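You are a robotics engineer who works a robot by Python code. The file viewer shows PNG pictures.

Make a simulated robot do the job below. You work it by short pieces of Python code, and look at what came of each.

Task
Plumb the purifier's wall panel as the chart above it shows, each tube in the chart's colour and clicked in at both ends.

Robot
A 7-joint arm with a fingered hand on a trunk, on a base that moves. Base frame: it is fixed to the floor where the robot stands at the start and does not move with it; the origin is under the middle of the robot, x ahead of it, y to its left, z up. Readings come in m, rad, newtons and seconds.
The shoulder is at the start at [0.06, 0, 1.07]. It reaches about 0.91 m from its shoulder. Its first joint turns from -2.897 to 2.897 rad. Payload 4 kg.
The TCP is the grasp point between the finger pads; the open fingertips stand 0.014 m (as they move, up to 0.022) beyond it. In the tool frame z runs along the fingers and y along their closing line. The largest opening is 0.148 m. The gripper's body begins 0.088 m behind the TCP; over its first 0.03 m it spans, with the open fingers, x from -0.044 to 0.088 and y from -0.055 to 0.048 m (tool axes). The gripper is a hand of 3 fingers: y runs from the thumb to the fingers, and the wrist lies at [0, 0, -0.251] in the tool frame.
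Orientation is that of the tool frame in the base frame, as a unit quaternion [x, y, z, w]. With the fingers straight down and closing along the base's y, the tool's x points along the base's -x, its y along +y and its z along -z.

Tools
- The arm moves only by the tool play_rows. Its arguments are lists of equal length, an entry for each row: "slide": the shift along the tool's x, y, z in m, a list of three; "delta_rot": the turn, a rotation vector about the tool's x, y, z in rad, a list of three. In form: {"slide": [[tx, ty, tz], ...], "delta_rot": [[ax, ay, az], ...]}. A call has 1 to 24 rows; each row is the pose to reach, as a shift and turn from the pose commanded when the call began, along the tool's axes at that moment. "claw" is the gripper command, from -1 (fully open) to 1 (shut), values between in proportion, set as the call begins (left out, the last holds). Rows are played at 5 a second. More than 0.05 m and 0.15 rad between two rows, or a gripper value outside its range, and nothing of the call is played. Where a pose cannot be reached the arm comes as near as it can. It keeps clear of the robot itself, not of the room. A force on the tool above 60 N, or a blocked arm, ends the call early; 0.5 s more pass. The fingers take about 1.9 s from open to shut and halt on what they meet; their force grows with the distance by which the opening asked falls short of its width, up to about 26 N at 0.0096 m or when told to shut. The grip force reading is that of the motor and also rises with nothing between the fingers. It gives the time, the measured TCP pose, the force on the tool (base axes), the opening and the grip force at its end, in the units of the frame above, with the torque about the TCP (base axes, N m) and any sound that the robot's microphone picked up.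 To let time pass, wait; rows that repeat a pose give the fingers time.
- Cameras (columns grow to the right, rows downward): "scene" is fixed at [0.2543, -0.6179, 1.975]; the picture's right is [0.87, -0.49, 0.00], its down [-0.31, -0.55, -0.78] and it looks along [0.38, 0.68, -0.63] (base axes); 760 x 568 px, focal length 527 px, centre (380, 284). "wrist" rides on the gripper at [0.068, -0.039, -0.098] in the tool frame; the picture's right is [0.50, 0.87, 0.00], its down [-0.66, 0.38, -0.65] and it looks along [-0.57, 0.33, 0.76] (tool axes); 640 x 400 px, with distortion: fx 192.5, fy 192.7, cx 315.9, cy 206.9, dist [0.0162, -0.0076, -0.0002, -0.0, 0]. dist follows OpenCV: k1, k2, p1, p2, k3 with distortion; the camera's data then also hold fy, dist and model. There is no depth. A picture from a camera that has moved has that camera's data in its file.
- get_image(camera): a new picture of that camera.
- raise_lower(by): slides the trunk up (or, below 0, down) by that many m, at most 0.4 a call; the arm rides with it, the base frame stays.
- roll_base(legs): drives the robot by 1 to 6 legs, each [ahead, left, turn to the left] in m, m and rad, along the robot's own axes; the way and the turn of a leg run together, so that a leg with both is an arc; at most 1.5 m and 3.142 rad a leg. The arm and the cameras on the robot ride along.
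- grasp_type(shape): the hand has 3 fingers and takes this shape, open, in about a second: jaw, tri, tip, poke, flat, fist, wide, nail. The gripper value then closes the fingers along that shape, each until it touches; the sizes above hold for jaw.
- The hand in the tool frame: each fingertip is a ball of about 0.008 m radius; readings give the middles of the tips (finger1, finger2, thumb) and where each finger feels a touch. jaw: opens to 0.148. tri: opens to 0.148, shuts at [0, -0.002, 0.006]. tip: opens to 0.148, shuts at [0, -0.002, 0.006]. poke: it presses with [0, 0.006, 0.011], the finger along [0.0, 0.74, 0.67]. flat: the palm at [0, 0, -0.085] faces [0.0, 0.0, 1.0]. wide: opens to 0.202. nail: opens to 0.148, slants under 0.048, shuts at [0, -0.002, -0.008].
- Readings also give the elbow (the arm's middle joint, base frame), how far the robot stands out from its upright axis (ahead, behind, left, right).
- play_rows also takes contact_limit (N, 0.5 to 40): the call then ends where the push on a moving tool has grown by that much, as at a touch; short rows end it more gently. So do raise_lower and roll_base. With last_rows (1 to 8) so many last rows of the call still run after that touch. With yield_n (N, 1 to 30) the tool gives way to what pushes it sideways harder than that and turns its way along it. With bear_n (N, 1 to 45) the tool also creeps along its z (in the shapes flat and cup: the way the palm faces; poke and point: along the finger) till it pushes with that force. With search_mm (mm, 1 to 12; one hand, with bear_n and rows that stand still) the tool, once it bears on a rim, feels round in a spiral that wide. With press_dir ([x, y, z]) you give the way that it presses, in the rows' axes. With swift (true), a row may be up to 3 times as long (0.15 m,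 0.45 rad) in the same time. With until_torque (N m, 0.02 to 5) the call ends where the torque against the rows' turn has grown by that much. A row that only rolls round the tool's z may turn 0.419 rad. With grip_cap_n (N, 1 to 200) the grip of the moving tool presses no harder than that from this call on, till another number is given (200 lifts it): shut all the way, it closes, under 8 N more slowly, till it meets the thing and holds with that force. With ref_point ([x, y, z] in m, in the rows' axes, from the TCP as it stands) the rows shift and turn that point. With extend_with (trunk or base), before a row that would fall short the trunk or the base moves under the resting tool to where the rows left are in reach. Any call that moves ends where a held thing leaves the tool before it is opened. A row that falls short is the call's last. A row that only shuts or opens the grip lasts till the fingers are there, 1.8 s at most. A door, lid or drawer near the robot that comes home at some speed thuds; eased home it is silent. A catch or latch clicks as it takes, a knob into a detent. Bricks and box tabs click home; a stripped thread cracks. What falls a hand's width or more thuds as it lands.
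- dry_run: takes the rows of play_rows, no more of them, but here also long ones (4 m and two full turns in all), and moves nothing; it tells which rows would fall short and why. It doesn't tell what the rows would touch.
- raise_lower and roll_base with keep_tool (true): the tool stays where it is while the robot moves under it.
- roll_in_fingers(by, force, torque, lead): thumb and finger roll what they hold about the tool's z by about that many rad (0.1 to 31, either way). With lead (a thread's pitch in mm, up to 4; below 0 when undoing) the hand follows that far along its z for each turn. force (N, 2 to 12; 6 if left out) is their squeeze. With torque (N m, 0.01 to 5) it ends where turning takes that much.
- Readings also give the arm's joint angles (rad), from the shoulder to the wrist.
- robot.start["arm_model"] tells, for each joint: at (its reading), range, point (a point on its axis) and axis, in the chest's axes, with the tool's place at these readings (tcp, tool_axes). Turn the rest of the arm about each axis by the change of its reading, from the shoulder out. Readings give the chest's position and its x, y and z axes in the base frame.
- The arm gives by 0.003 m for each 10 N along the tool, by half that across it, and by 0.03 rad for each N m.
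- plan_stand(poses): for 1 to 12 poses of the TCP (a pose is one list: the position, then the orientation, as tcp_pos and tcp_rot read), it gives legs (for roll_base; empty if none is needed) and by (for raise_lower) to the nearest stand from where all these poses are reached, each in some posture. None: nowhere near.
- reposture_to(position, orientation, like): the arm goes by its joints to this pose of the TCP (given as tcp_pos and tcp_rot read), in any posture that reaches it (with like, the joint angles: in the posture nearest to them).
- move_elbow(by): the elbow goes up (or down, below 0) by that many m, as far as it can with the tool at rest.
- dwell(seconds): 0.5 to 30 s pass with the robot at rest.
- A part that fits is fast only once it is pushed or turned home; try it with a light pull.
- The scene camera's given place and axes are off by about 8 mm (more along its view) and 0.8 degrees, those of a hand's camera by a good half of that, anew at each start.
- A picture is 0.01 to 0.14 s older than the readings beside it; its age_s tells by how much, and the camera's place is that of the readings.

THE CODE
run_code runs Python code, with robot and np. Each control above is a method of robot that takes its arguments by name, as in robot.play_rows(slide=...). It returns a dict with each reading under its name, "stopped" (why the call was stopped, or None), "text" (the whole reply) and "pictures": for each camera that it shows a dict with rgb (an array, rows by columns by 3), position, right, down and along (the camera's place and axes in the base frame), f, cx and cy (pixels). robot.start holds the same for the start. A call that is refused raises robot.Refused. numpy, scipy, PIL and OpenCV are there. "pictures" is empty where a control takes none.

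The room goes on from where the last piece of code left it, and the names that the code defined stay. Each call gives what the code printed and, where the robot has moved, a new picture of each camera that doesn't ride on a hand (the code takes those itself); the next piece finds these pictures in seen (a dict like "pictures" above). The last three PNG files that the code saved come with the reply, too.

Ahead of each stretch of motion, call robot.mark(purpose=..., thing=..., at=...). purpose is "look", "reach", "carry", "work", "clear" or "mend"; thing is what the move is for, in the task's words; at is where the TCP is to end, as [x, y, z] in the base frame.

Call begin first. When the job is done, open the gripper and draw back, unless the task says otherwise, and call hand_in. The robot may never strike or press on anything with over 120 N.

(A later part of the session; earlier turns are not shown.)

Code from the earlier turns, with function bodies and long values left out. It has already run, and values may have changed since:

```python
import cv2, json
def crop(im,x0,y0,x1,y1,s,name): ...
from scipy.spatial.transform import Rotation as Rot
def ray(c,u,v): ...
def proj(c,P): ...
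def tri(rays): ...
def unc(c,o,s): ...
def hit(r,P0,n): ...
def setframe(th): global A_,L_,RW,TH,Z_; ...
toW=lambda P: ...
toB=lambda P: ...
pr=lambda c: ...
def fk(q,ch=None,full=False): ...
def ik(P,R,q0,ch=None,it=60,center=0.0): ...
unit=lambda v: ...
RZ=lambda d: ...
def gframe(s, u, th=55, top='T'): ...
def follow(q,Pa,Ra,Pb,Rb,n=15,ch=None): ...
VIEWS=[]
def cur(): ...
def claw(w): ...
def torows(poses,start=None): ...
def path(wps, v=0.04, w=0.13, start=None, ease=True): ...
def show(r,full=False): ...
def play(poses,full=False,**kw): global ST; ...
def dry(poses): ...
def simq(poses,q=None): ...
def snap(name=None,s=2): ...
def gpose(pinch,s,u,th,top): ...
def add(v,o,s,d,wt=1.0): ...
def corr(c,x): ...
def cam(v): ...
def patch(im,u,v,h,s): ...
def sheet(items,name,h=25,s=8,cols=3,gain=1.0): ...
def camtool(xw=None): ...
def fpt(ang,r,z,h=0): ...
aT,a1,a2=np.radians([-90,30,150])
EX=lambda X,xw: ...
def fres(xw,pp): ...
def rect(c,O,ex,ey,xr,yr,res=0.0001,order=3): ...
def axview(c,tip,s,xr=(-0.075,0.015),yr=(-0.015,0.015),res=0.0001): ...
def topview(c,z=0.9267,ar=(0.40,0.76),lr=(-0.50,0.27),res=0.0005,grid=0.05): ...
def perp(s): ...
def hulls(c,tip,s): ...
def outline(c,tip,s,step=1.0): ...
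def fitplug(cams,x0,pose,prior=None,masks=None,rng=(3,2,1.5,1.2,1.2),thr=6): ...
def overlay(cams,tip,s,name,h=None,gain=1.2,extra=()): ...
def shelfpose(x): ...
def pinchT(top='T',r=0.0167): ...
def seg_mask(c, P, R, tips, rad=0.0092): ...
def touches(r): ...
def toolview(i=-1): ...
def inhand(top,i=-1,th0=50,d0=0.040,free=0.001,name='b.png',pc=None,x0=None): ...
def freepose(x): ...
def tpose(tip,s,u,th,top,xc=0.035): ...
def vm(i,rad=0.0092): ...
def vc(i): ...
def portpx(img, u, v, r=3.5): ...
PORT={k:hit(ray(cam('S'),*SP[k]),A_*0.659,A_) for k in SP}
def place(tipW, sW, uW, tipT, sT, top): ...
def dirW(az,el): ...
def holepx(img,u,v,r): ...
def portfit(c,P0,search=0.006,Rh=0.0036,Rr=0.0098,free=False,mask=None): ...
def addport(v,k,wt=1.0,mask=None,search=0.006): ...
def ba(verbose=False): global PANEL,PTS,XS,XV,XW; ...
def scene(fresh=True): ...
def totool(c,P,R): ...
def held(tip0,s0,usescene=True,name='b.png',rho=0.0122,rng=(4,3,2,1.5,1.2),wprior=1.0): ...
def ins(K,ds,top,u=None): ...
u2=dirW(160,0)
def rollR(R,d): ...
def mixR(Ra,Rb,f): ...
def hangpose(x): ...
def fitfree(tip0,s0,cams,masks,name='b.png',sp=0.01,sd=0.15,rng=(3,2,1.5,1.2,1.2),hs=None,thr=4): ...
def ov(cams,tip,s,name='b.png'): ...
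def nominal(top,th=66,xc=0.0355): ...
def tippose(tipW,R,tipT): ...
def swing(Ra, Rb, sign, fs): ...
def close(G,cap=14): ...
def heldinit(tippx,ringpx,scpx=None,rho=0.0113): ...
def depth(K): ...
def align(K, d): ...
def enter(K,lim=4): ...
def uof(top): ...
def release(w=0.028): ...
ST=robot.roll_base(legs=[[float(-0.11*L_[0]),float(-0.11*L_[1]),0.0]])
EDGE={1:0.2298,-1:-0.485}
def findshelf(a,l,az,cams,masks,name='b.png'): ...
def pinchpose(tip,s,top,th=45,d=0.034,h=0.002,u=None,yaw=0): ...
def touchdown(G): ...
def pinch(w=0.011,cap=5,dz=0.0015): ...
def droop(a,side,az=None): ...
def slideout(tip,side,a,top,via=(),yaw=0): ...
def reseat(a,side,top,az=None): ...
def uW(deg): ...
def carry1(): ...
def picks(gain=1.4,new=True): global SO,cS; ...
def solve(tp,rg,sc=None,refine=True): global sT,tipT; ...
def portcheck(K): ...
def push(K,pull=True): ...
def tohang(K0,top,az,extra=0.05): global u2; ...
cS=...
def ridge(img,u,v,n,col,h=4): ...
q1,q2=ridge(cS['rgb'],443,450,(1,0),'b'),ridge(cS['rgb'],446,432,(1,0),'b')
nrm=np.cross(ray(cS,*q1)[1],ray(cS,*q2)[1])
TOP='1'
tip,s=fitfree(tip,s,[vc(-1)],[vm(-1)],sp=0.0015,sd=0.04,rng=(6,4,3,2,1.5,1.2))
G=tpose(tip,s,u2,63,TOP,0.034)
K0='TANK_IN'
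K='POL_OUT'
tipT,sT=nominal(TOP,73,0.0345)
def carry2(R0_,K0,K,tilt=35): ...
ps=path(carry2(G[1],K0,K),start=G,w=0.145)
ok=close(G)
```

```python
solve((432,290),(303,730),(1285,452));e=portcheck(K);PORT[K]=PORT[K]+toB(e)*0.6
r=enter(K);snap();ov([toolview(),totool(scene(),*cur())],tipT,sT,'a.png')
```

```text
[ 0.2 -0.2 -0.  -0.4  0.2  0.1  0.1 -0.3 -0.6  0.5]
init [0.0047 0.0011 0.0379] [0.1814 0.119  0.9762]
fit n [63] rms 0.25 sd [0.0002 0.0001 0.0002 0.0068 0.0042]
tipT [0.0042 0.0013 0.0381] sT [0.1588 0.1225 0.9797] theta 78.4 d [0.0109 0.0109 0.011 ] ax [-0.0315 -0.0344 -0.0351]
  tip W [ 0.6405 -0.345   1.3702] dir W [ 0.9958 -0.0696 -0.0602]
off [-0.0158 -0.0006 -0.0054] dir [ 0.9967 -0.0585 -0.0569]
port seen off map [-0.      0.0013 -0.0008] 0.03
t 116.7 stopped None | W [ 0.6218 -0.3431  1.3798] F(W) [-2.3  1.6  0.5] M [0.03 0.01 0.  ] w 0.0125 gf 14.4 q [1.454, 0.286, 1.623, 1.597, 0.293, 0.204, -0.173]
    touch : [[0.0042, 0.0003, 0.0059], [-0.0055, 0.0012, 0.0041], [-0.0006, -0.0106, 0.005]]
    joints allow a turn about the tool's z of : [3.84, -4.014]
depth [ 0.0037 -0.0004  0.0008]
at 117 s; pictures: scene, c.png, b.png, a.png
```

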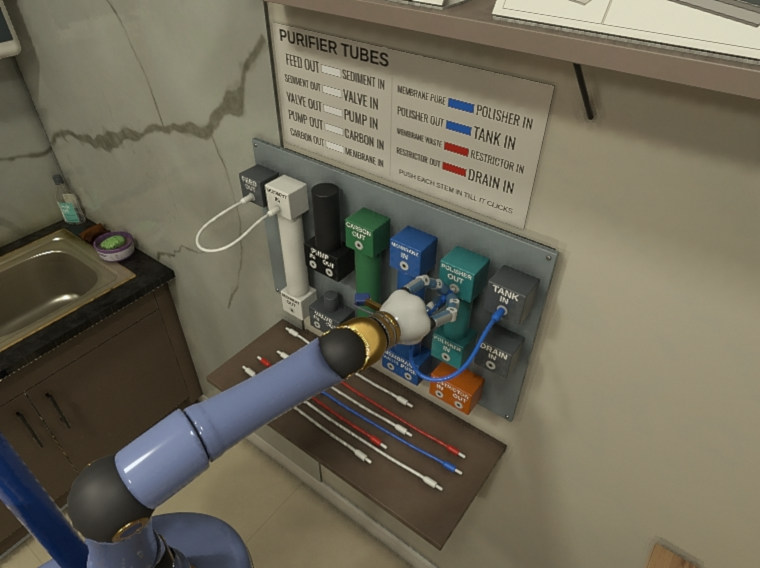

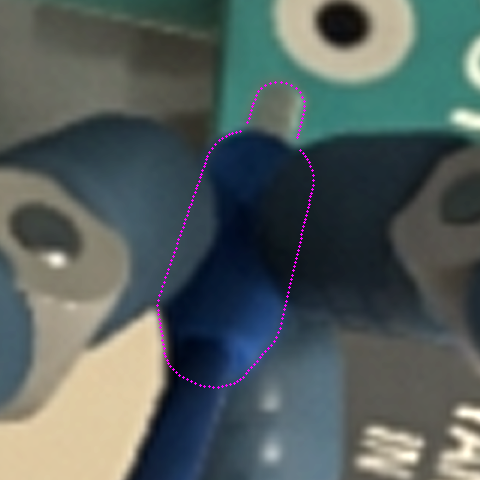

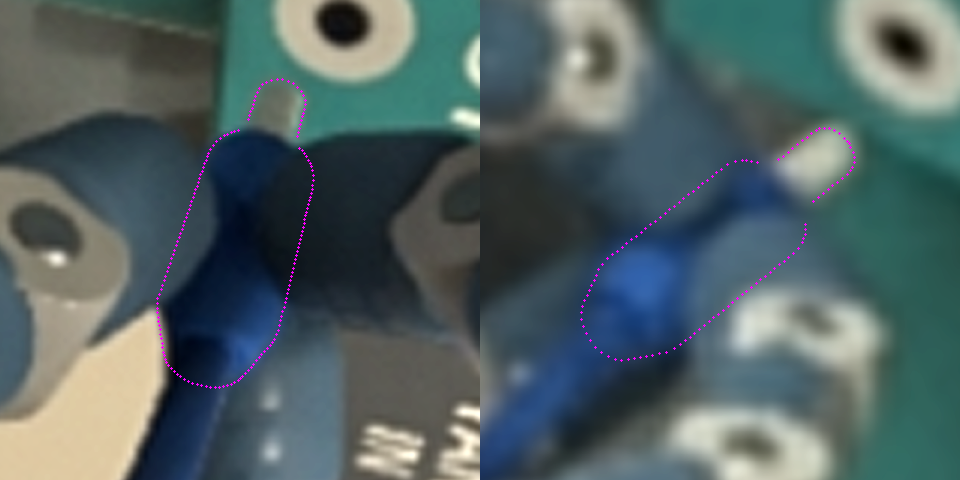

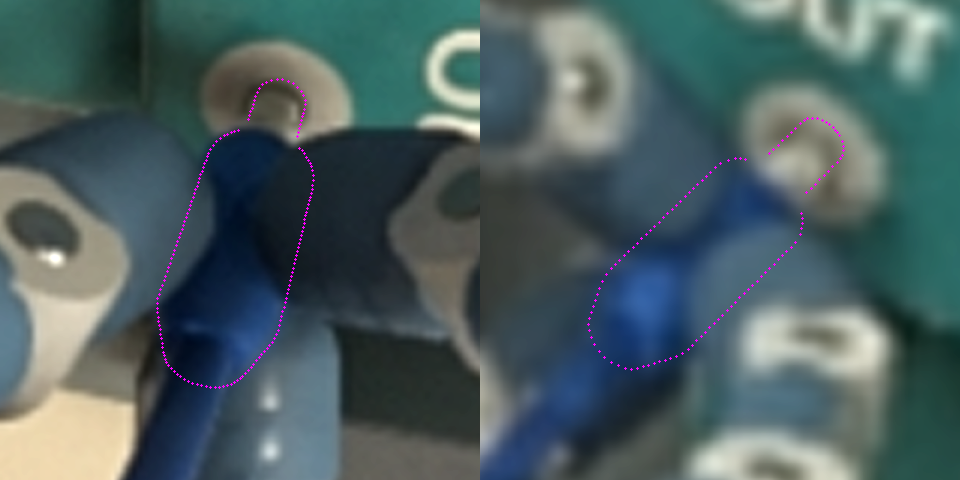

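```python
sn=push(K)
u=uof(TOP);P,R=cur()
tip,s=shelfpose([0.5497,-0.4268,np.radians(-90)]);G=pinchpose(tip,s,'T')
wps=[(P+u*0.035-A_*0.02,R),(toB([0.55,-0.25,1.37]),mixR(R,G[1],0.15)),(toB([0.53,-0.24,1.22]),mixR(R,G[1],0.55)),(G[0]+Z_*0.08-s*0.04,mixR(R,G[1],0.97)),(G[0]+Z_*0.012,G[1])]
print(np.degrees(Rot.from_matrix(R.T@G[1]).as_rotvec()));d=dry(path(wps))
```

```text
t 118.2 stopped None | W [ 0.6357 -0.3438  1.3807] F(W) [-16.6   2.5  -3.4] M [0.   0.09 0.03] w 0.0131 gf 14.3 q [1.279, 0.279, 1.457, 1.543, 0.278, 0.211, -0.15]
    touch : [[0.0035, -0.0016, 0.0062], [-0.0077, -0.0001, 0.0039], [0.0001, -0.0098, 0.0046]]
    joints allow a turn about the tool's z of : [3.665, -4.014]
    heard : snap
depth [ 0.0175 -0.0012  0.0016]
SNAP
t 119.2 stopped None | W [ 0.6321 -0.3421  1.3786] F(W) [10.4 -0.8  2.4] M [ 0.01 -0.09 -0.03] w 0.0121 gf 13.6 q [1.375, 0.284, 1.553, 1.578, 0.291, 0.194, -0.169]
    touch : [[0.0055, -0.0005, 0.0066], [-0.0063, 0.0015, 0.0053], [-0.0004, -0.0102, 0.0034]]
    joints allow a turn about the tool's z of : [3.84, -4.014]
pull depth [ 0.014   0.0004 -0.0004]
[ 102.4568   16.0081 -124.9831]
26 rows; dry: every row is in reach
fingertips at the last pose, as now bent (base frame): [[0.646, -0.155, 0.945], [0.663, -0.147, 0.945], [0.66, -0.164, 0.959]]
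at 119 s; pictures: scene
```

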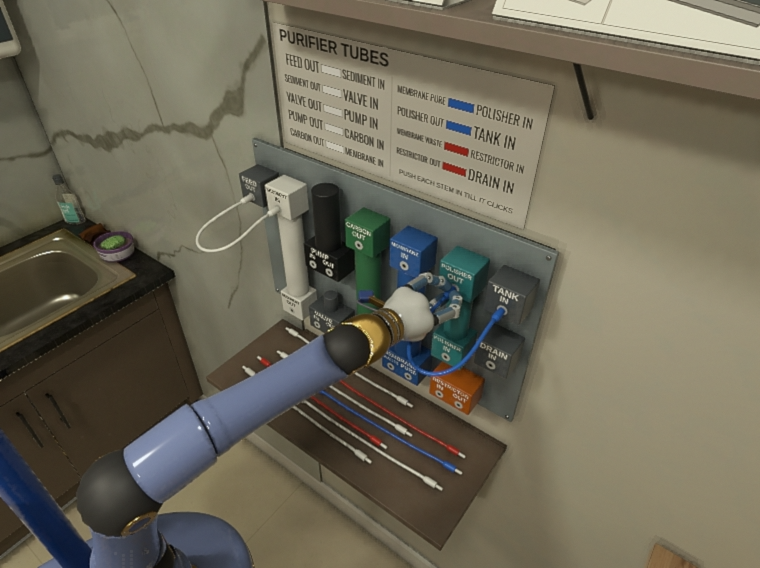

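```python
def handpts(r=0.02):
    S=[]
    for ang in(a1,a2,aT):
        ch=[(r,0.006,.008),(r+0.018,-0.009,.009),(0.055,-0.042,.011),(0.04,-0.095,.013)]
        for (r0,z0,q0_),(r1,z1,q1) in zip(ch[:-1],ch[1:]):
            for f in(0,.33,.66):S.append((*fpt(ang,r0+(r1-r0)*f,z0+(z1-z0)*f),q0_+(q1-q0_)*f,0))
    S+=[(0,0,-0.115,.047,1),(0,0,-0.14,.044,1),(0,0,-0.18,.036,1),(0,0,-0.215,.036,1),(0,0,-0.251,.046,1)]
    S+=[(0.073,-0.042,-0.104,.02,2),(0.06,-0.035,-0.135,.008,2),(0.045,-0.026,-0.16,.008,2)]
    return np.array(S)
HP=handpts();LOOPS={}
def mkloop(a,b,out=None):
    pa,pb=toW(PORT[a]),toW(PORT[b]);D=np.linalg.norm(pa-pb);out=out or 0.205-0.2*D;t=np.linspace(0,np.pi,40);m=(pa+pb)/2
    X=m+np.outer(np.cos(t),(pa-pb)/2*1.06);X[:,0]=0.656-0.03-(out-0.03)*np.sin(t)**0.6;X[:,2]-=0.02*np.sin(t)**2
    LOOPS[a]=np.vstack([X,pa-[0.015,0,0],pb-[0.015,0,0]])
mkloop('FEED_OUT','SED_IN');mkloop('POL_OUT','TANK_IN')
BOX={'shelf':([0.449,-0.485,0.90],[0.74,0.23,0.92]),'wall':([0.72,-1,0],[1,1,2])}
for k,(dl,z0,z1) in dict(FEED_OUT=(.035,1.357,1.42),SED_IN=(.035,1.057,1.42),CARB_OUT=(.035,1.057,1.42),MEM_IN=(.048,1.057,1.42),POL_OUT=(.035,1.177,1.42),TANK_IN=(.035,1.357,1.42),DRAIN_IN=(.035,1.217,1.28)).items():
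    l=toW(PORT[k])[1];BOX[k]=([0.656,l-dl,z0],[0.73,l+dl,z1])
BOX['VALVE']=([0.656,-0.056,1.057],[0.73,0.04,1.15]);BOX['PUMP']=([0.656,-0.062,1.247],[0.73,0.035,1.42]);BOX['RES']=([0.656,-0.412,1.057],[0.73,-0.315,1.115])
def clear(poses,lim=0.012,skip=(),arm=True):
    out={};Q=simq(poses) if arm else None
    for i,(P,R) in enumerate(poses):
        X=toW(P+HP[:,:3]@R.T);rad=HP[:,3];kind=HP[:,4]
        if arm:
            pts=toW(fk(Q[i,:7],ST['chest position'],True)[2]);F=np.array([pts[5]+(pts[3]-pts[5])*f for f in np.linspace(.12,1,8)])
            X=np.vstack([X,F]);rad=np.r_[rad,[.045]*8];kind=np.r_[kind,[3]*8]
        ds={k:np.linalg.norm(np.maximum(np.maximum(np.array(lo)-X,X-np.array(hi)),0),axis=1)-rad for k,(lo,hi) in BOX.items()}
        ds.update({'loop '+k:np.linalg.norm(X[:,None]-Y[None],axis=2).min(1)-rad-0.003 for k,Y in LOOPS.items()})
        for k,d_ in ds.items():
            j=d_.argmin()
            if d_[j]<lim and k not in skip:out.setdefault(k,[]).append((i,'fpca'[int(kind[j])],round(float(d_[j]),3)))
    for k,v in out.items():print('  near',k,v)
    if not out:print('  all clear')
clear(path(wps))
```

```text
near loop POL_OUT [(0, 'p', 0.003)]
  near shelf [(25, 'f', 0.012)]
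at 119 s; pictures: none, as the robot has not moved
```

```python
robot.mark(purpose='clear',thing='blue tube',at=wps[0][0].tolist());release(0.026)
TOP='T';robot.mark(purpose='reach',thing='white tube',at=G[0].tolist())
r=play(path(wps,w=0.145));snap('a.png');tip,s=findshelf(0.5497,-0.4268,-90,[vc(-1)],[vm(-1)])
```

```text
t 122.1 stopped None | W [ 0.6334 -0.3437  1.3798] F(W) [ 0.  -1.   0.1] M [0.01 0.02 0.  ] w 0.0271 gf 0.0 q [1.358, 0.284, 1.536, 1.573, 0.29, 0.192, -0.168]
    mean force : [0.56, 0.19, -0.17]
    joints allow a turn about the tool's z of : [3.665, -4.014]
[[0.0185, 0.0096, 0.0064], [-0.0187, 0.0102, 0.0069], [0.0, -0.0221, 0.0058]]
t 127.4 stopped None | W [ 0.5416 -0.3939  0.9514] F(W) [-0.7  0.5 -0.7] M [-0.   -0.03  0.02] w 0.0271 gf 0.1 q [2.278, -0.864, 2.204, 1.67, -0.169, 0.689, -1.653]
    joints allow a turn about the tool's z of : [5.411, -1.571]
fit n [131] rms 0.39 sd [0.0001 0.0001 0.0033]
shelf plug [ 0.5496 -0.4276] -87.9
at 127 s; pictures: scene, a.png, b.png
```

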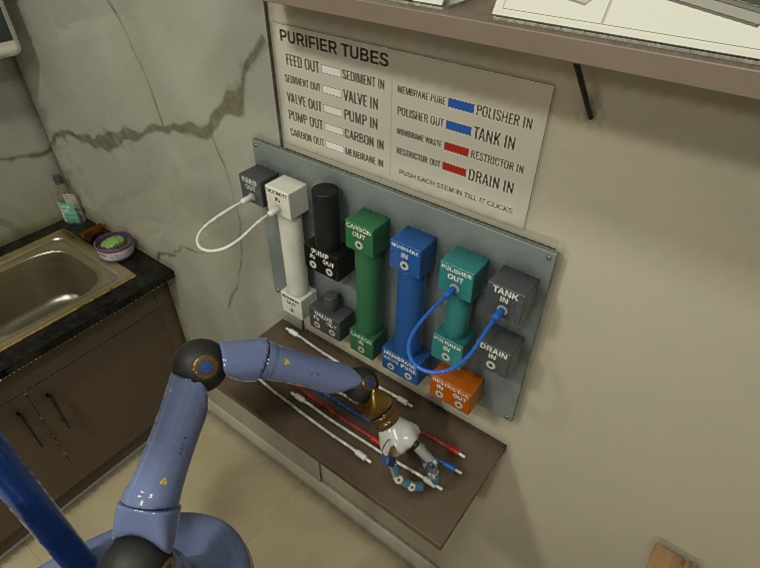

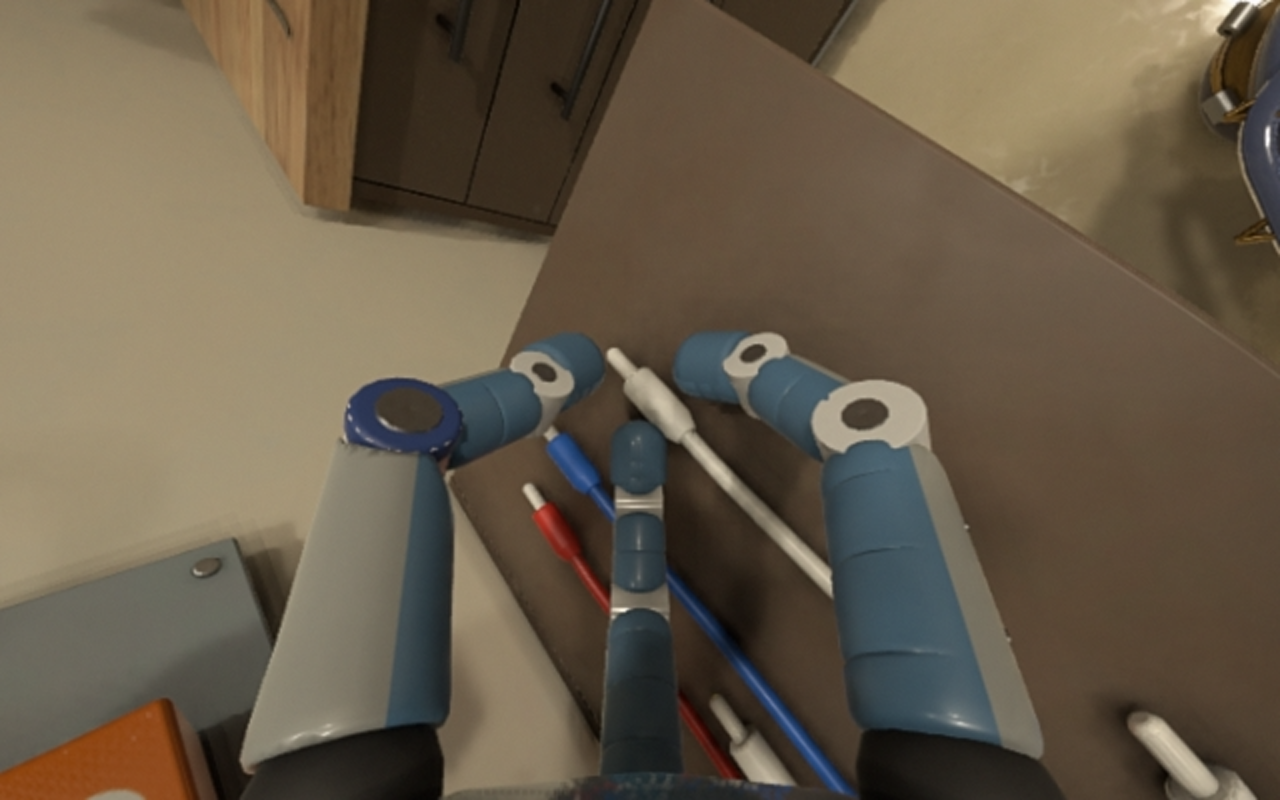

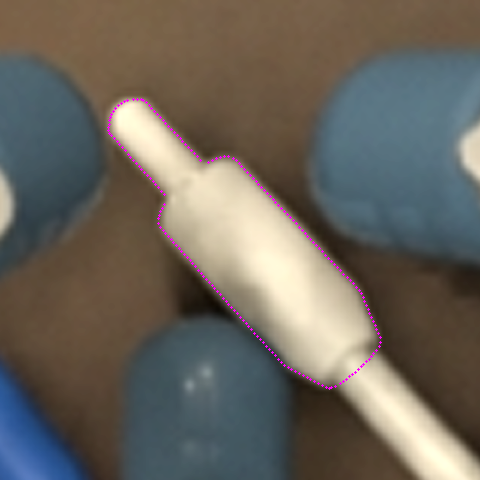

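```python
def touchdown(G):
    h=cur()[0][2]-G[0][2]
    r=play([(G[0]+Z_*d,G[1]) for d in(max(h-0.001,0.009),0.006,0.002,0.0,-0.0015,-0.003)],contact_limit=2.0)
    P,R=cur();print('tips W',toW(P+np.array(ST['fingertips'])@R.T).round(4).tolist());return r
G=pinchpose(tip,s,TOP);r=touchdown(G);pinch();ov([vc(-1)],tip,s,'c.png')
T=np.array(ST['fingertips']);gap=np.linalg.norm(T[0]-T[1]);print('gap',gap)
if 0.022<gap<0.029 and ST['grasp_force']>2:
    r=slideout(tip,-1,0.548,TOP)
    tip,s=reseat(0.548,-1,TOP,-89)
    tip,s=fitfree(tip+Z_*0.003,dirW(-89,-26),[vc(-1)],[vm(-1)],sp=0.002,sd=0.05,rng=(6,4,3,2,1.5,1.2))
    G=tpose(tip,s,Z_,59,TOP,0.034);print('corr',toW(G[0]-cur()[0]))
```

```text
t 129.1 stopped stopped in row 6: the force on the tool changed by as much as was asked; the commanded pose now lies on the row's line, as far along as the tool got | W [ 0.5484 -0.3945  0.9385] F(W) [-0.4 -0.6  0.7] M [-0.02  0.01 -0.01] w 0.0275 gf 0.2 q [2.288, -0.876, 2.22, 1.677, -0.169, 0.639, -1.665]
    touch : [[0.0134, 0.0131, 0.0154], [-0.0133, 0.0134, 0.0148], None]
    joints allow a turn about the tool's z of : [5.411, -1.571]
    stopped in row 6 : the force on the tool changed by as much as was asked; the commanded pose now lies on the row's line, as far along as the tool got
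tips W [[0.5303, -0.3918, 0.9282], [0.5656, -0.3906, 0.9269], [0.5484, -0.4137, 0.9484]]
t 130.8 stopped None | W [ 0.5489 -0.3938  0.9393] F(W) [-0.4  0.4  0.9] M [ 0.01  0.02 -0.02] w 0.0102 gf 0.1 q [2.288, -0.88, 2.22, 1.677, -0.168, 0.637, -1.663]
    touch : [[0.0059, 0.007, 0.0073], [-0.0054, 0.007, 0.0065], None]
    joints allow a turn about the tool's z of : [5.411, -1.571]
tips [[0.0131, 0.0057, 0.0071], [-0.0134, 0.0074, 0.0074], [-0.0002, -0.0124, 0.0063]] W [[0.5358, -0.3953, 0.9302], [0.5623, -0.3933, 0.9288], [0.5496, -0.4071, 0.9436]]
gap 0.02655616689207989
at 131 s; pictures: scene, c.png
```

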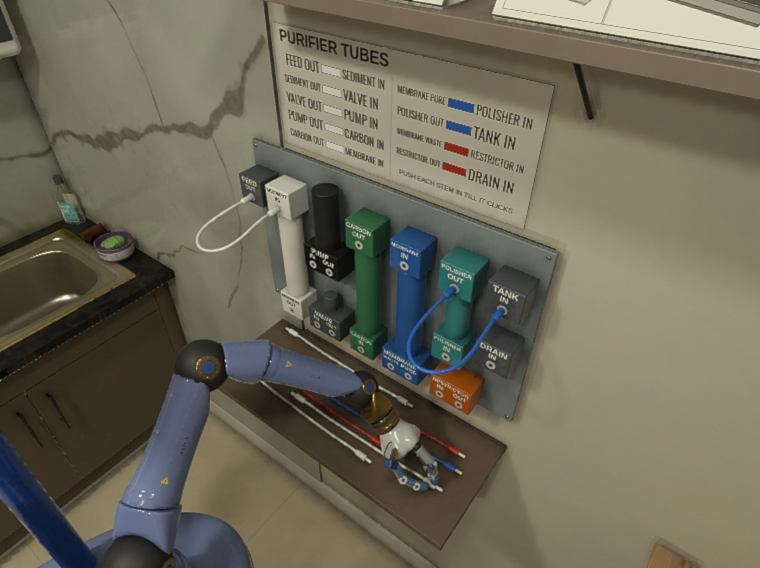

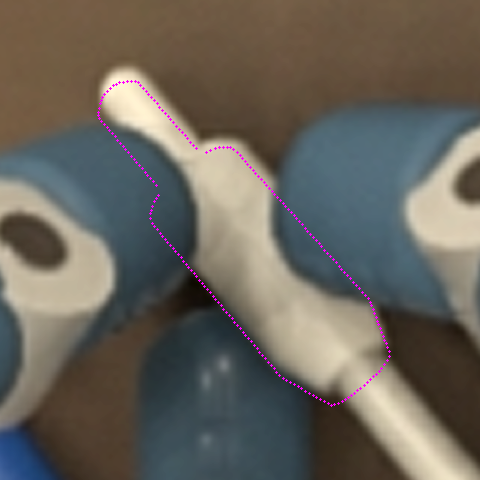

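```python
tp,sp_=[cur()[1].T@v for v in(tip-cur()[0],s)]
r=slideout(tip,-1,0.548,TOP);ov([toolview()],tp,sp_,'c.png')
```

```text
t 132.7 stopped None | W [ 0.5451 -0.5559  0.9388] F(W) [-0.1  0.2  0.2] M [0.   0.01 0.01] w 0.011 gf 0.1 q [2.656, -1.009, 2.192, 1.436, 0.124, 0.555, -2.098]
    touch : [[0.0073, 0.0068, 0.0071], [-0.0057, 0.0074, 0.0065], None]
    joints allow a turn about the tool's z of : [5.585, -1.222]
[[0.0131, 0.0074, 0.0064], [-0.0124, 0.006, 0.0056], [-0.0002, -0.0124, 0.0063]]
at 133 s; pictures: scene, c.png
```

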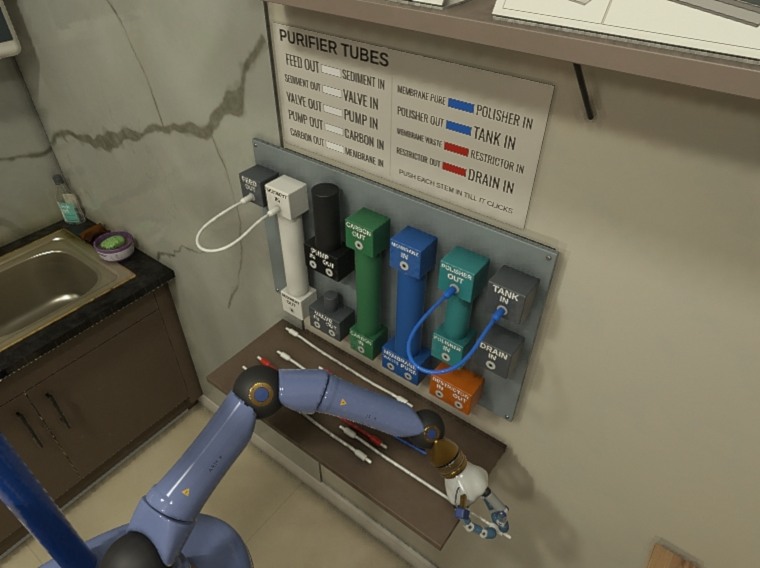

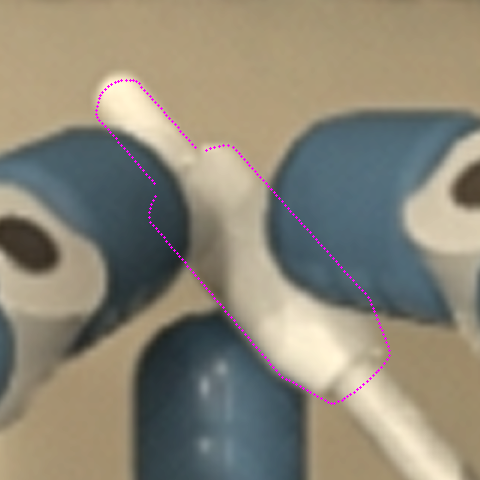

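```python
def droop(a,side,az=None):
    az=90*side if az is None else az
    return toB([a,EDGE[side]+side*0.0965,0.887]),dirW(az,-27)
def reseat(a,side,top,az=None):
    tip,s=droop(a,side,az);G=tpose(tip,s,Z_,60,top,0.034)
    robot.mark(purpose='reach',thing='overhanging tube end',at=G[0].tolist())
    r=play([cur()]+path([G],v=0.009,w=0.07),claw=claw(0.032));snap('a.png')
    tip,s=fitfree(tip,s,[vc(-1)],[vm(-1)],sp=0.002,sd=0.05,rng=(6,4,3,2,1.5,1.2))
    G=tpose(tip,s,Z_,59,top,0.034);print('corr',toW(G[0]-cur()[0]));return tip,s,G
tip,s,G=reseat(0.5455,-1,TOP,-89)
K='MEM_IN';tipT,sT=nominal(TOP,72,0.0345)
pl=lambda p,az,el,u:place(toB(p),dirW(az,el),uW(u),tipT,sT,TOP)
wps=[pl([0.55,-0.555,1.04],-80,-20,0),pl([0.53,-0.54,1.20],-48,-8,-8),pl([0.525,-0.39,1.225],-15,-3,-15),pl([0.53,-0.25,1.28],-3,0,-18),pl([0.56,-0.225,1.372],0,0,-18),place(PORT[K]-A_*0.014,A_,uW(-18),tipT,sT,TOP)]
ps=path(wps,start=G);d=dry(ps);clear(ps);print(simq(ps)[::4])
```

```text
t 134.6 stopped None | W [ 0.5463 -0.5469  0.9073] F(W) [-1.1 -0.5 -0.4] M [0.01 0.02 0.03] w 0.032 gf 0.1 q [2.754, -1.031, 2.236, 1.335, 0.365, 0.709, -2.3]
    joints allow a turn about the tool's z of : [5.585, -0.873]
fit n [121] rms 0.25 sd [0.0003 0.0001 0.0004 0.0112 0.0065]
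tip W [ 0.5466 -0.5813  0.8902] dir W [ 0.0217 -0.9287 -0.3702]
corr [-0.0004  0.0009  0.0002]
23 rows; dry: every row is in reach
fingertips at the last pose, as now bent (base frame): [[0.654, 0.004, 1.36], [0.639, 0.041, 1.374], [0.661, 0.017, 1.4]]
  near shelf [(0, 'f', 0.012)]
[[ 2.6504 -1.0291  2.155   1.4226  0.339   0.6246 -2.2711  0.    ]
 [ 2.3397 -0.8113  1.8946  1.6462  0.1356  0.4525 -2.3176  0.    ]
 [ 2.148  -0.1839  1.8168  1.904  -0.2624  0.0987 -2.5737  0.    ]
 [ 2.0973  0.4541  2.014   2.1077 -0.4449  0.0765 -2.8934  0.    ]
 [ 2.0531  0.6714  2.3182  2.2141 -0.706   0.18   -2.5822  0.    ]
 [ 1.5997  0.6531  2.2593  1.7887 -0.8035  0.5292 -2.5015  0.    ]]
at 135 s; pictures: scene, a.png, b.png
```

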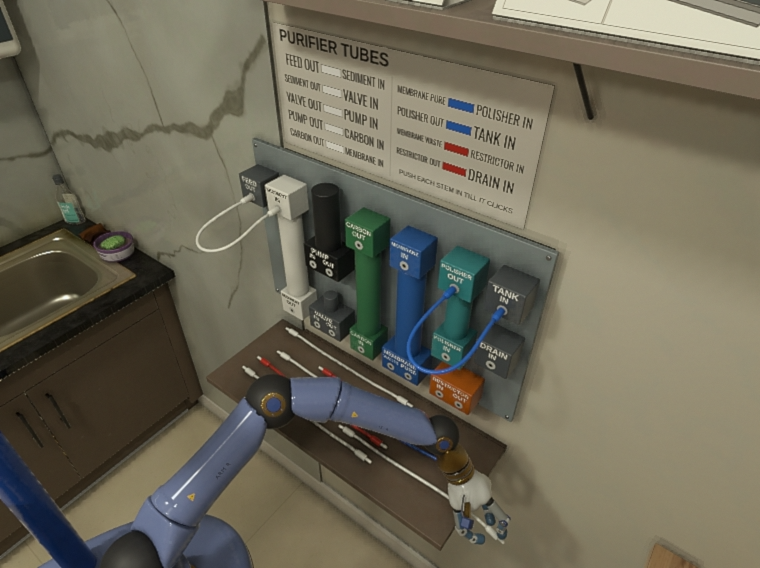

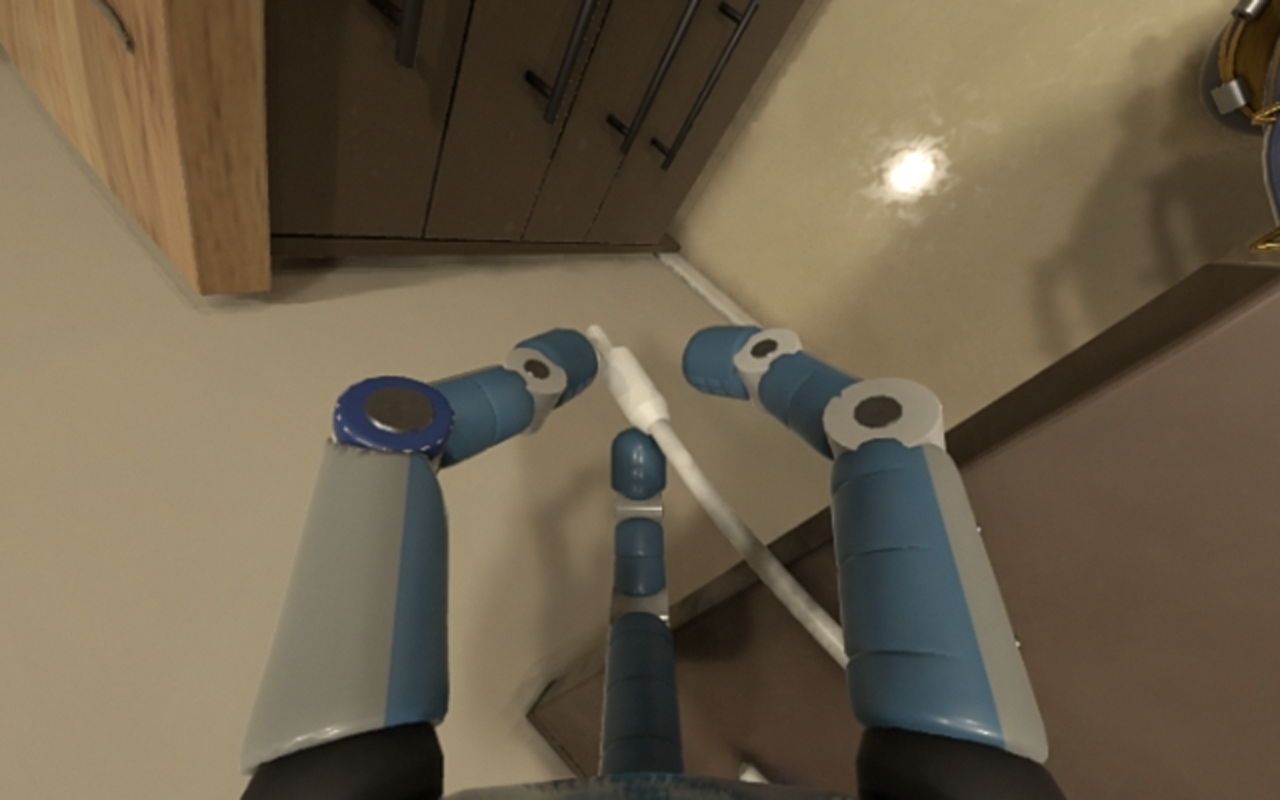

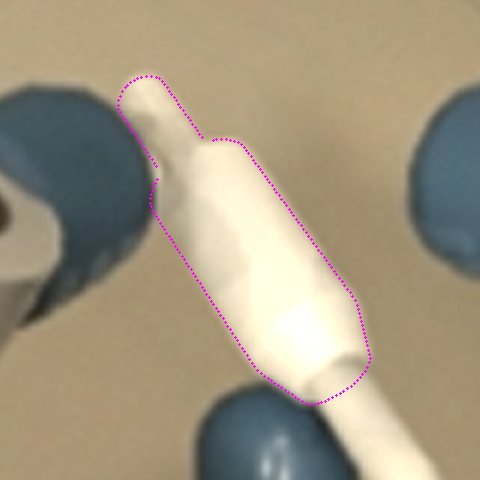

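```python
ok=close(G)
if ok:
    robot.mark(purpose='carry',thing='white tube',at=wps[-1][0].tolist())
    r=play(path(wps));print(ST['fingertips']);snap('a.png');picks(new=False)
```

```text
t 136.0 stopped None | W [ 0.5456 -0.5467  0.9088] F(W) [-0.3  0.6  0.1] M [-0.03  0.02  0.05] w 0.0106 gf 13.9 q [2.679, -1.073, 2.145, 1.386, 0.433, 0.656, -2.323]
    mean force : [-0.06, 0.33, -0.01]
    touch : [[0.0048, 0.0044, 0.0051], [-0.0081, 0.0041, 0.0038], [-0.0003, -0.0067, 0.0071]]
    joints allow a turn about the tool's z of : [5.585, -1.047]
tips [[0.0107, 0.0049, 0.0052], [-0.0114, 0.0054, 0.0047], [-0.001, -0.0107, 0.0041]]
sides [0.0221 0.0192 0.0195]
t 141.1 stopped None | W [ 0.6018 -0.2302  1.3762] F(W) [-0.5 -0.1 -0.9] M [-0.03 -0.06  0.  ] w 0.0106 gf 14.0 q [1.407, 0.517, 1.995, 1.627, -0.597, 0.463, -2.686]
    touch : [[0.0037, 0.003, 0.0051], [-0.008, 0.0036, 0.0051], [-0.0008, -0.0061, 0.0057]]
    joints allow a turn about the tool's z of : [6.283, -0.698]
[[0.0086, 0.0049, 0.0052], [-0.012, 0.007, 0.0052], [-0.0001, -0.01, 0.0042]]
at 143 s; pictures: scene, a.png, p.png
```

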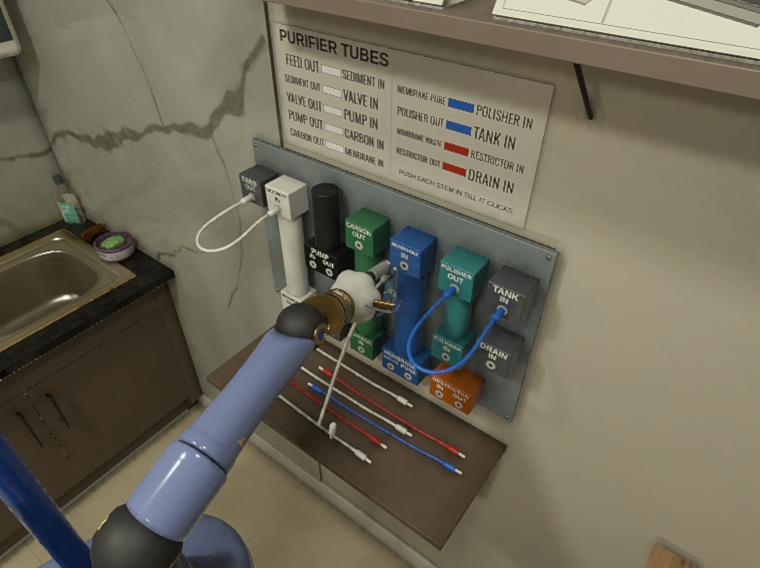

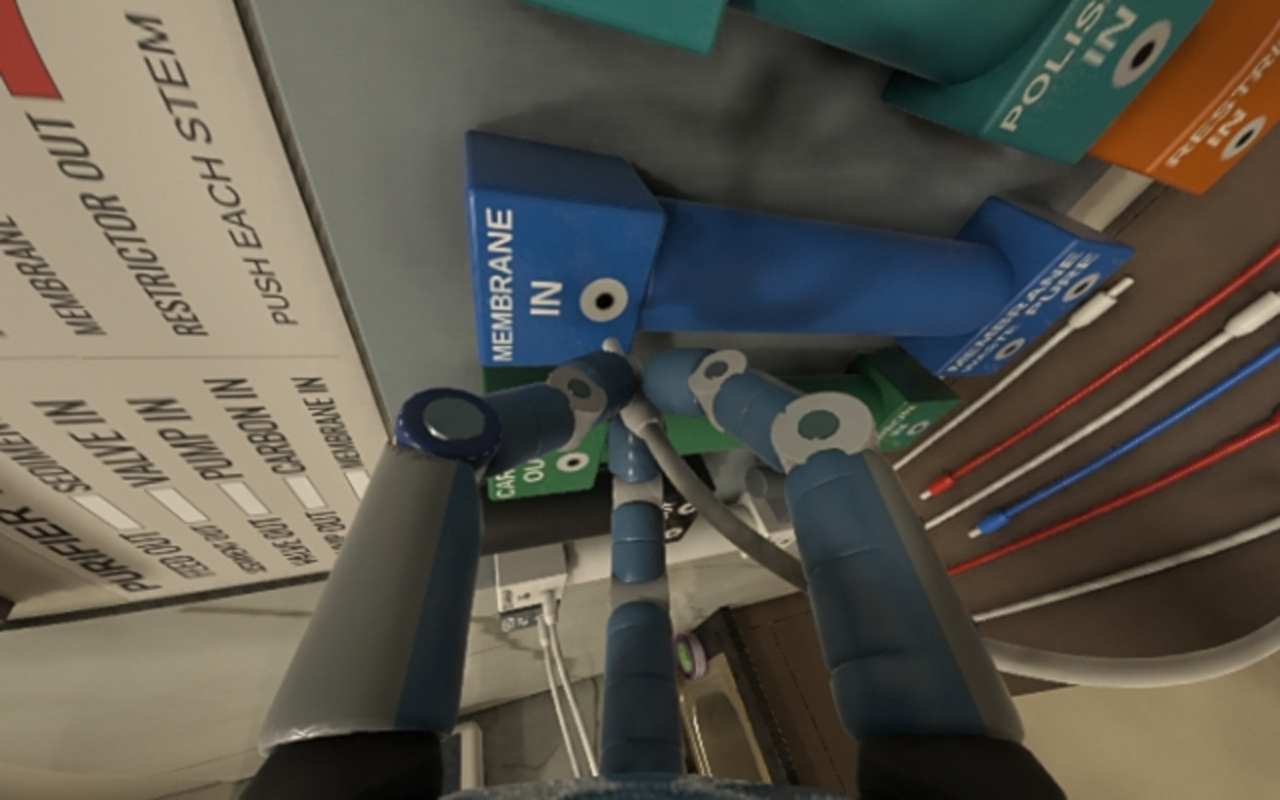

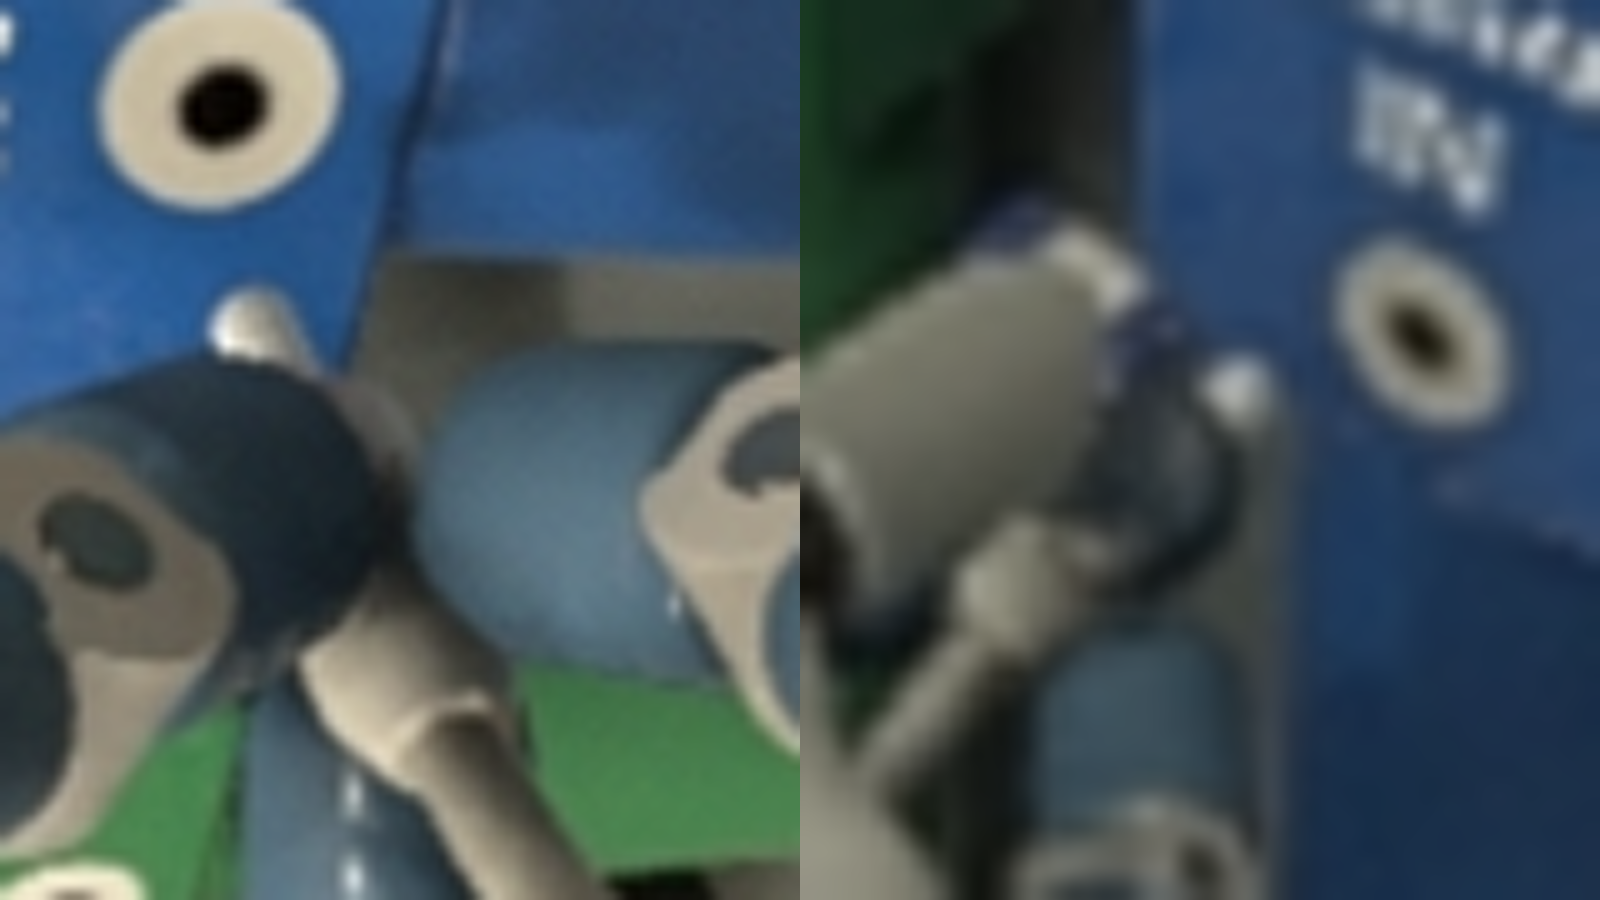

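```python
def aim(tp,rg,sc=None):
    solve(tp,rg,sc);e=portcheck(K)
    if np.abs(e).max()<0.003:PORT[K]=PORT[K]+toB(e)*0.6
    r=enter(K);snap();ov([toolview(),totool(scene(),*cur())],tipT,sT,'a.png')
aim((249,321),(450,742),(1238,385))
```

```text
[ 0.2 -0.1 -0.1 -0.  -0.1 -0.   0.1 -0.2 -0.1  0.4]
init [-0.005  -0.0101  0.0381] [-0.0758 -0.3243  0.9429]
fit n [64] rms 0.3 sd [0.0002 0.0001 0.0002 0.0042 0.0057]
tipT [-0.0047 -0.0099  0.038 ] sT [-0.0667 -0.315   0.9467] theta 71.2 d [0.0115 0.0112 0.0111] ax [-0.0366 -0.0359 -0.0323]
  tip W [ 0.641  -0.2248  1.3752] dir W [0.9976 0.0662 0.0207]
off [-0.0152  0.0093 -0.0004] dir [0.9973 0.069  0.0269]
port seen off map [-0.      0.0003 -0.0002] 0.06
t 144.6 stopped None | W [ 0.6214 -0.2369  1.3772] F(W) [-1.8  0.6 -0.9] M [ 0.   -0.04  0.02] w 0.011 gf 13.8 q [1.33, 0.433, 1.878, 1.56, -0.59, 0.466, -2.635]
    touch : [[0.0044, 0.0034, 0.0038], [-0.0076, 0.004, 0.0048], [-0.0007, -0.0059, 0.0058]]
    joints allow a turn about the tool's z of : [6.283, -0.698]
depth [ 0.0047 -0.0002 -0.    ]
at 145 s; pictures: scene, c.png, b.png, a.png
```

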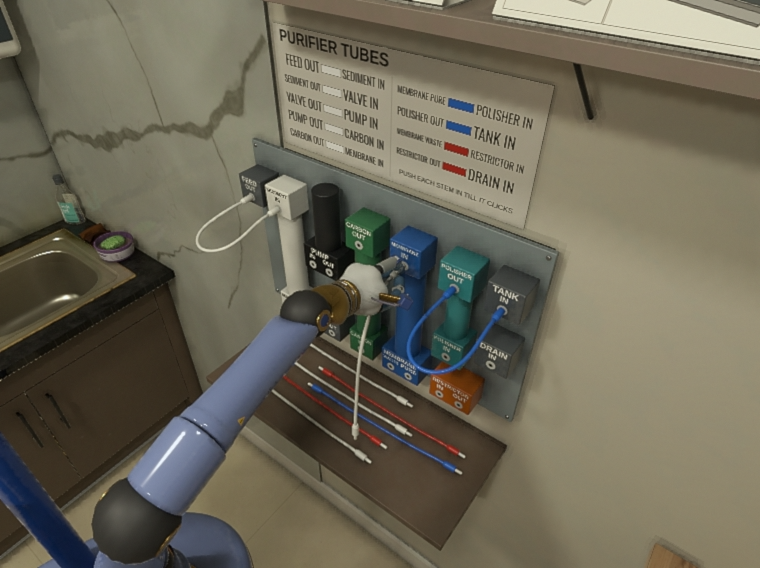

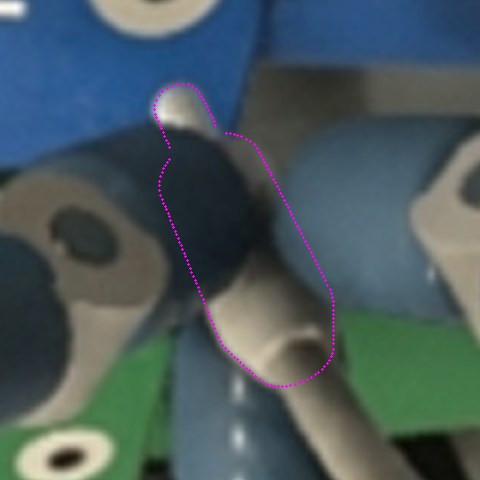

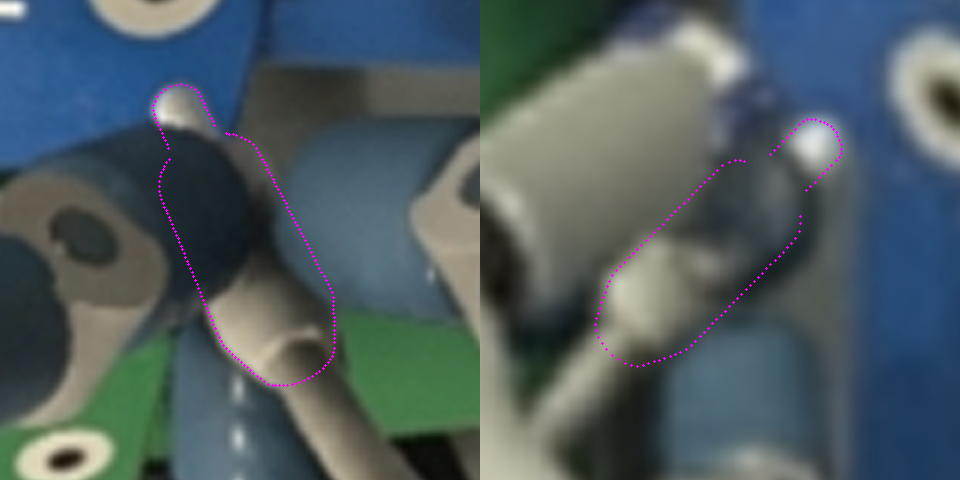

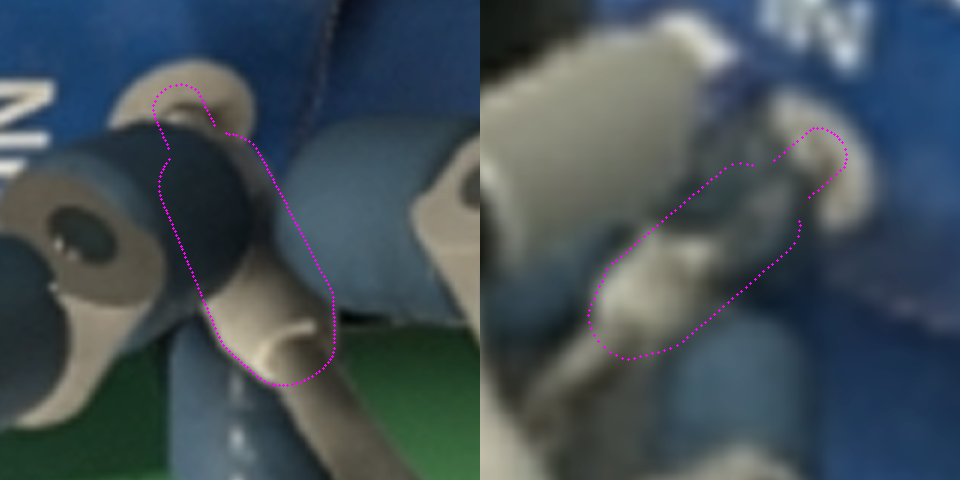

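```python
sn=push(K)
wps,tip,s=tohang(K,'1',195,0.03);ps=path(wps);d=dry(ps);clear(ps)
```

```text
t 147.2 stopped None | W [ 0.6354 -0.2368  1.3781] F(W) [-13.7   1.   -1.2] M [-0.   -0.01  0.02] w 0.0117 gf 13.9 q [1.21, 0.428, 1.772, 1.504, -0.592, 0.476, -2.642]
    touch : [[0.004, 0.0053, 0.0039], [-0.0083, 0.0046, 0.0037], [0.0, -0.0042, 0.0049]]
    joints allow a turn about the tool's z of : [6.283, -0.698]
    heard : snap
depth [ 0.0187 -0.0002  0.0008]
SNAP
t 148.5 stopped None | W [ 0.6321 -0.2369  1.3757] F(W) [9.4 0.2 2.4] M [-0.01 -0.07 -0.05] w 0.0108 gf 13.9 q [1.271, 0.428, 1.822, 1.538, -0.595, 0.461, -2.634]
    touch : [[0.0034, 0.0042, 0.0033], [-0.0086, 0.0028, 0.0052], [-0.0022, -0.006, 0.0067]]
    joints allow a turn about the tool's z of : [6.283, -0.698]
pull depth [ 0.0154 -0.0003 -0.0014]
turn [-45.  23.  31.]
15 rows; dry: every row is in reach
fingertips at the last pose, as now bent (base frame): [[0.511, -0.047, 1.069], [0.517, -0.028, 1.076], [0.528, -0.046, 1.074]]
  all clear
at 148 s; pictures: scene
```

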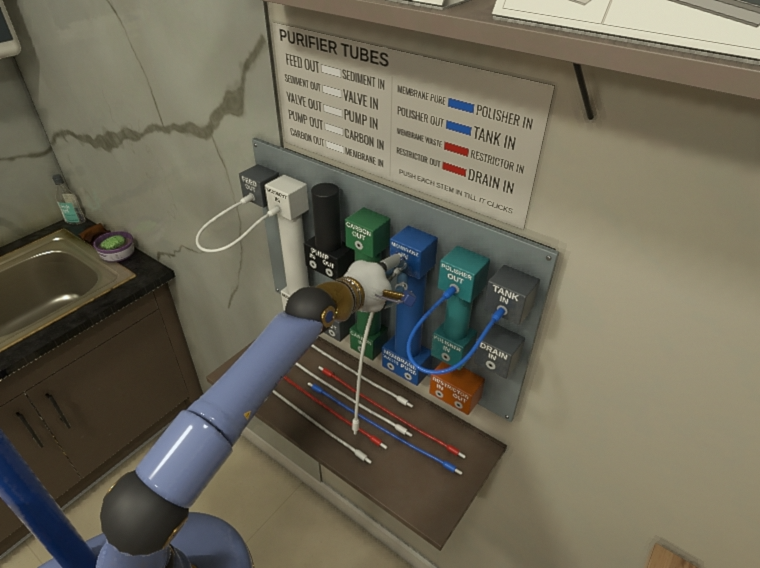

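```python
robot.mark(purpose='clear',thing='white tube',at=wps[0][0].tolist());release()
cS=scene();X=hit(ray(cS,*ridge(cS['rgb'],356,427,(1,0),'w',5)),A_*0.495,A_);print('collar by scene',toW(X))
robot.mark(purpose='reach',thing='free end of the white tube',at=wps[-1][0].tolist())
r=play(path(wps),claw=claw(0.036));snap('a.png');cS=scene();ov([vc(-1),cS],tip,s,'b.png')
```

```text
t 151.3 stopped None | W [ 0.6322 -0.2371  1.3763] F(W) [-0.1 -0.4 -0.6] M [-0.01  0.    0.01] w 0.0275 gf 0.1 q [1.253, 0.426, 1.808, 1.531, -0.595, 0.463, -2.634]
    mean force : [-0.03, 0.13, -0.01]
    joints allow a turn about the tool's z of : [6.283, -0.698]
[[0.0187, 0.011, 0.0065], [-0.0184, 0.011, 0.0059], [0.0011, -0.0214, 0.0059]]
collar by scene [ 0.495  -0.2336  1.0454]
t 154.8 stopped None | W [ 0.4586 -0.2427  1.0755] F(W) [0.5 0.5 0.1] M [ 0.01 -0.04  0.04] w 0.0358 gf 0.0 q [1.484, 0.421, 1.754, 2.011, -0.295, 0.864, -2.388]
    joints allow a turn about the tool's z of : [5.934, -1.396]
at 155 s; pictures: scene, a.png, b.png
```

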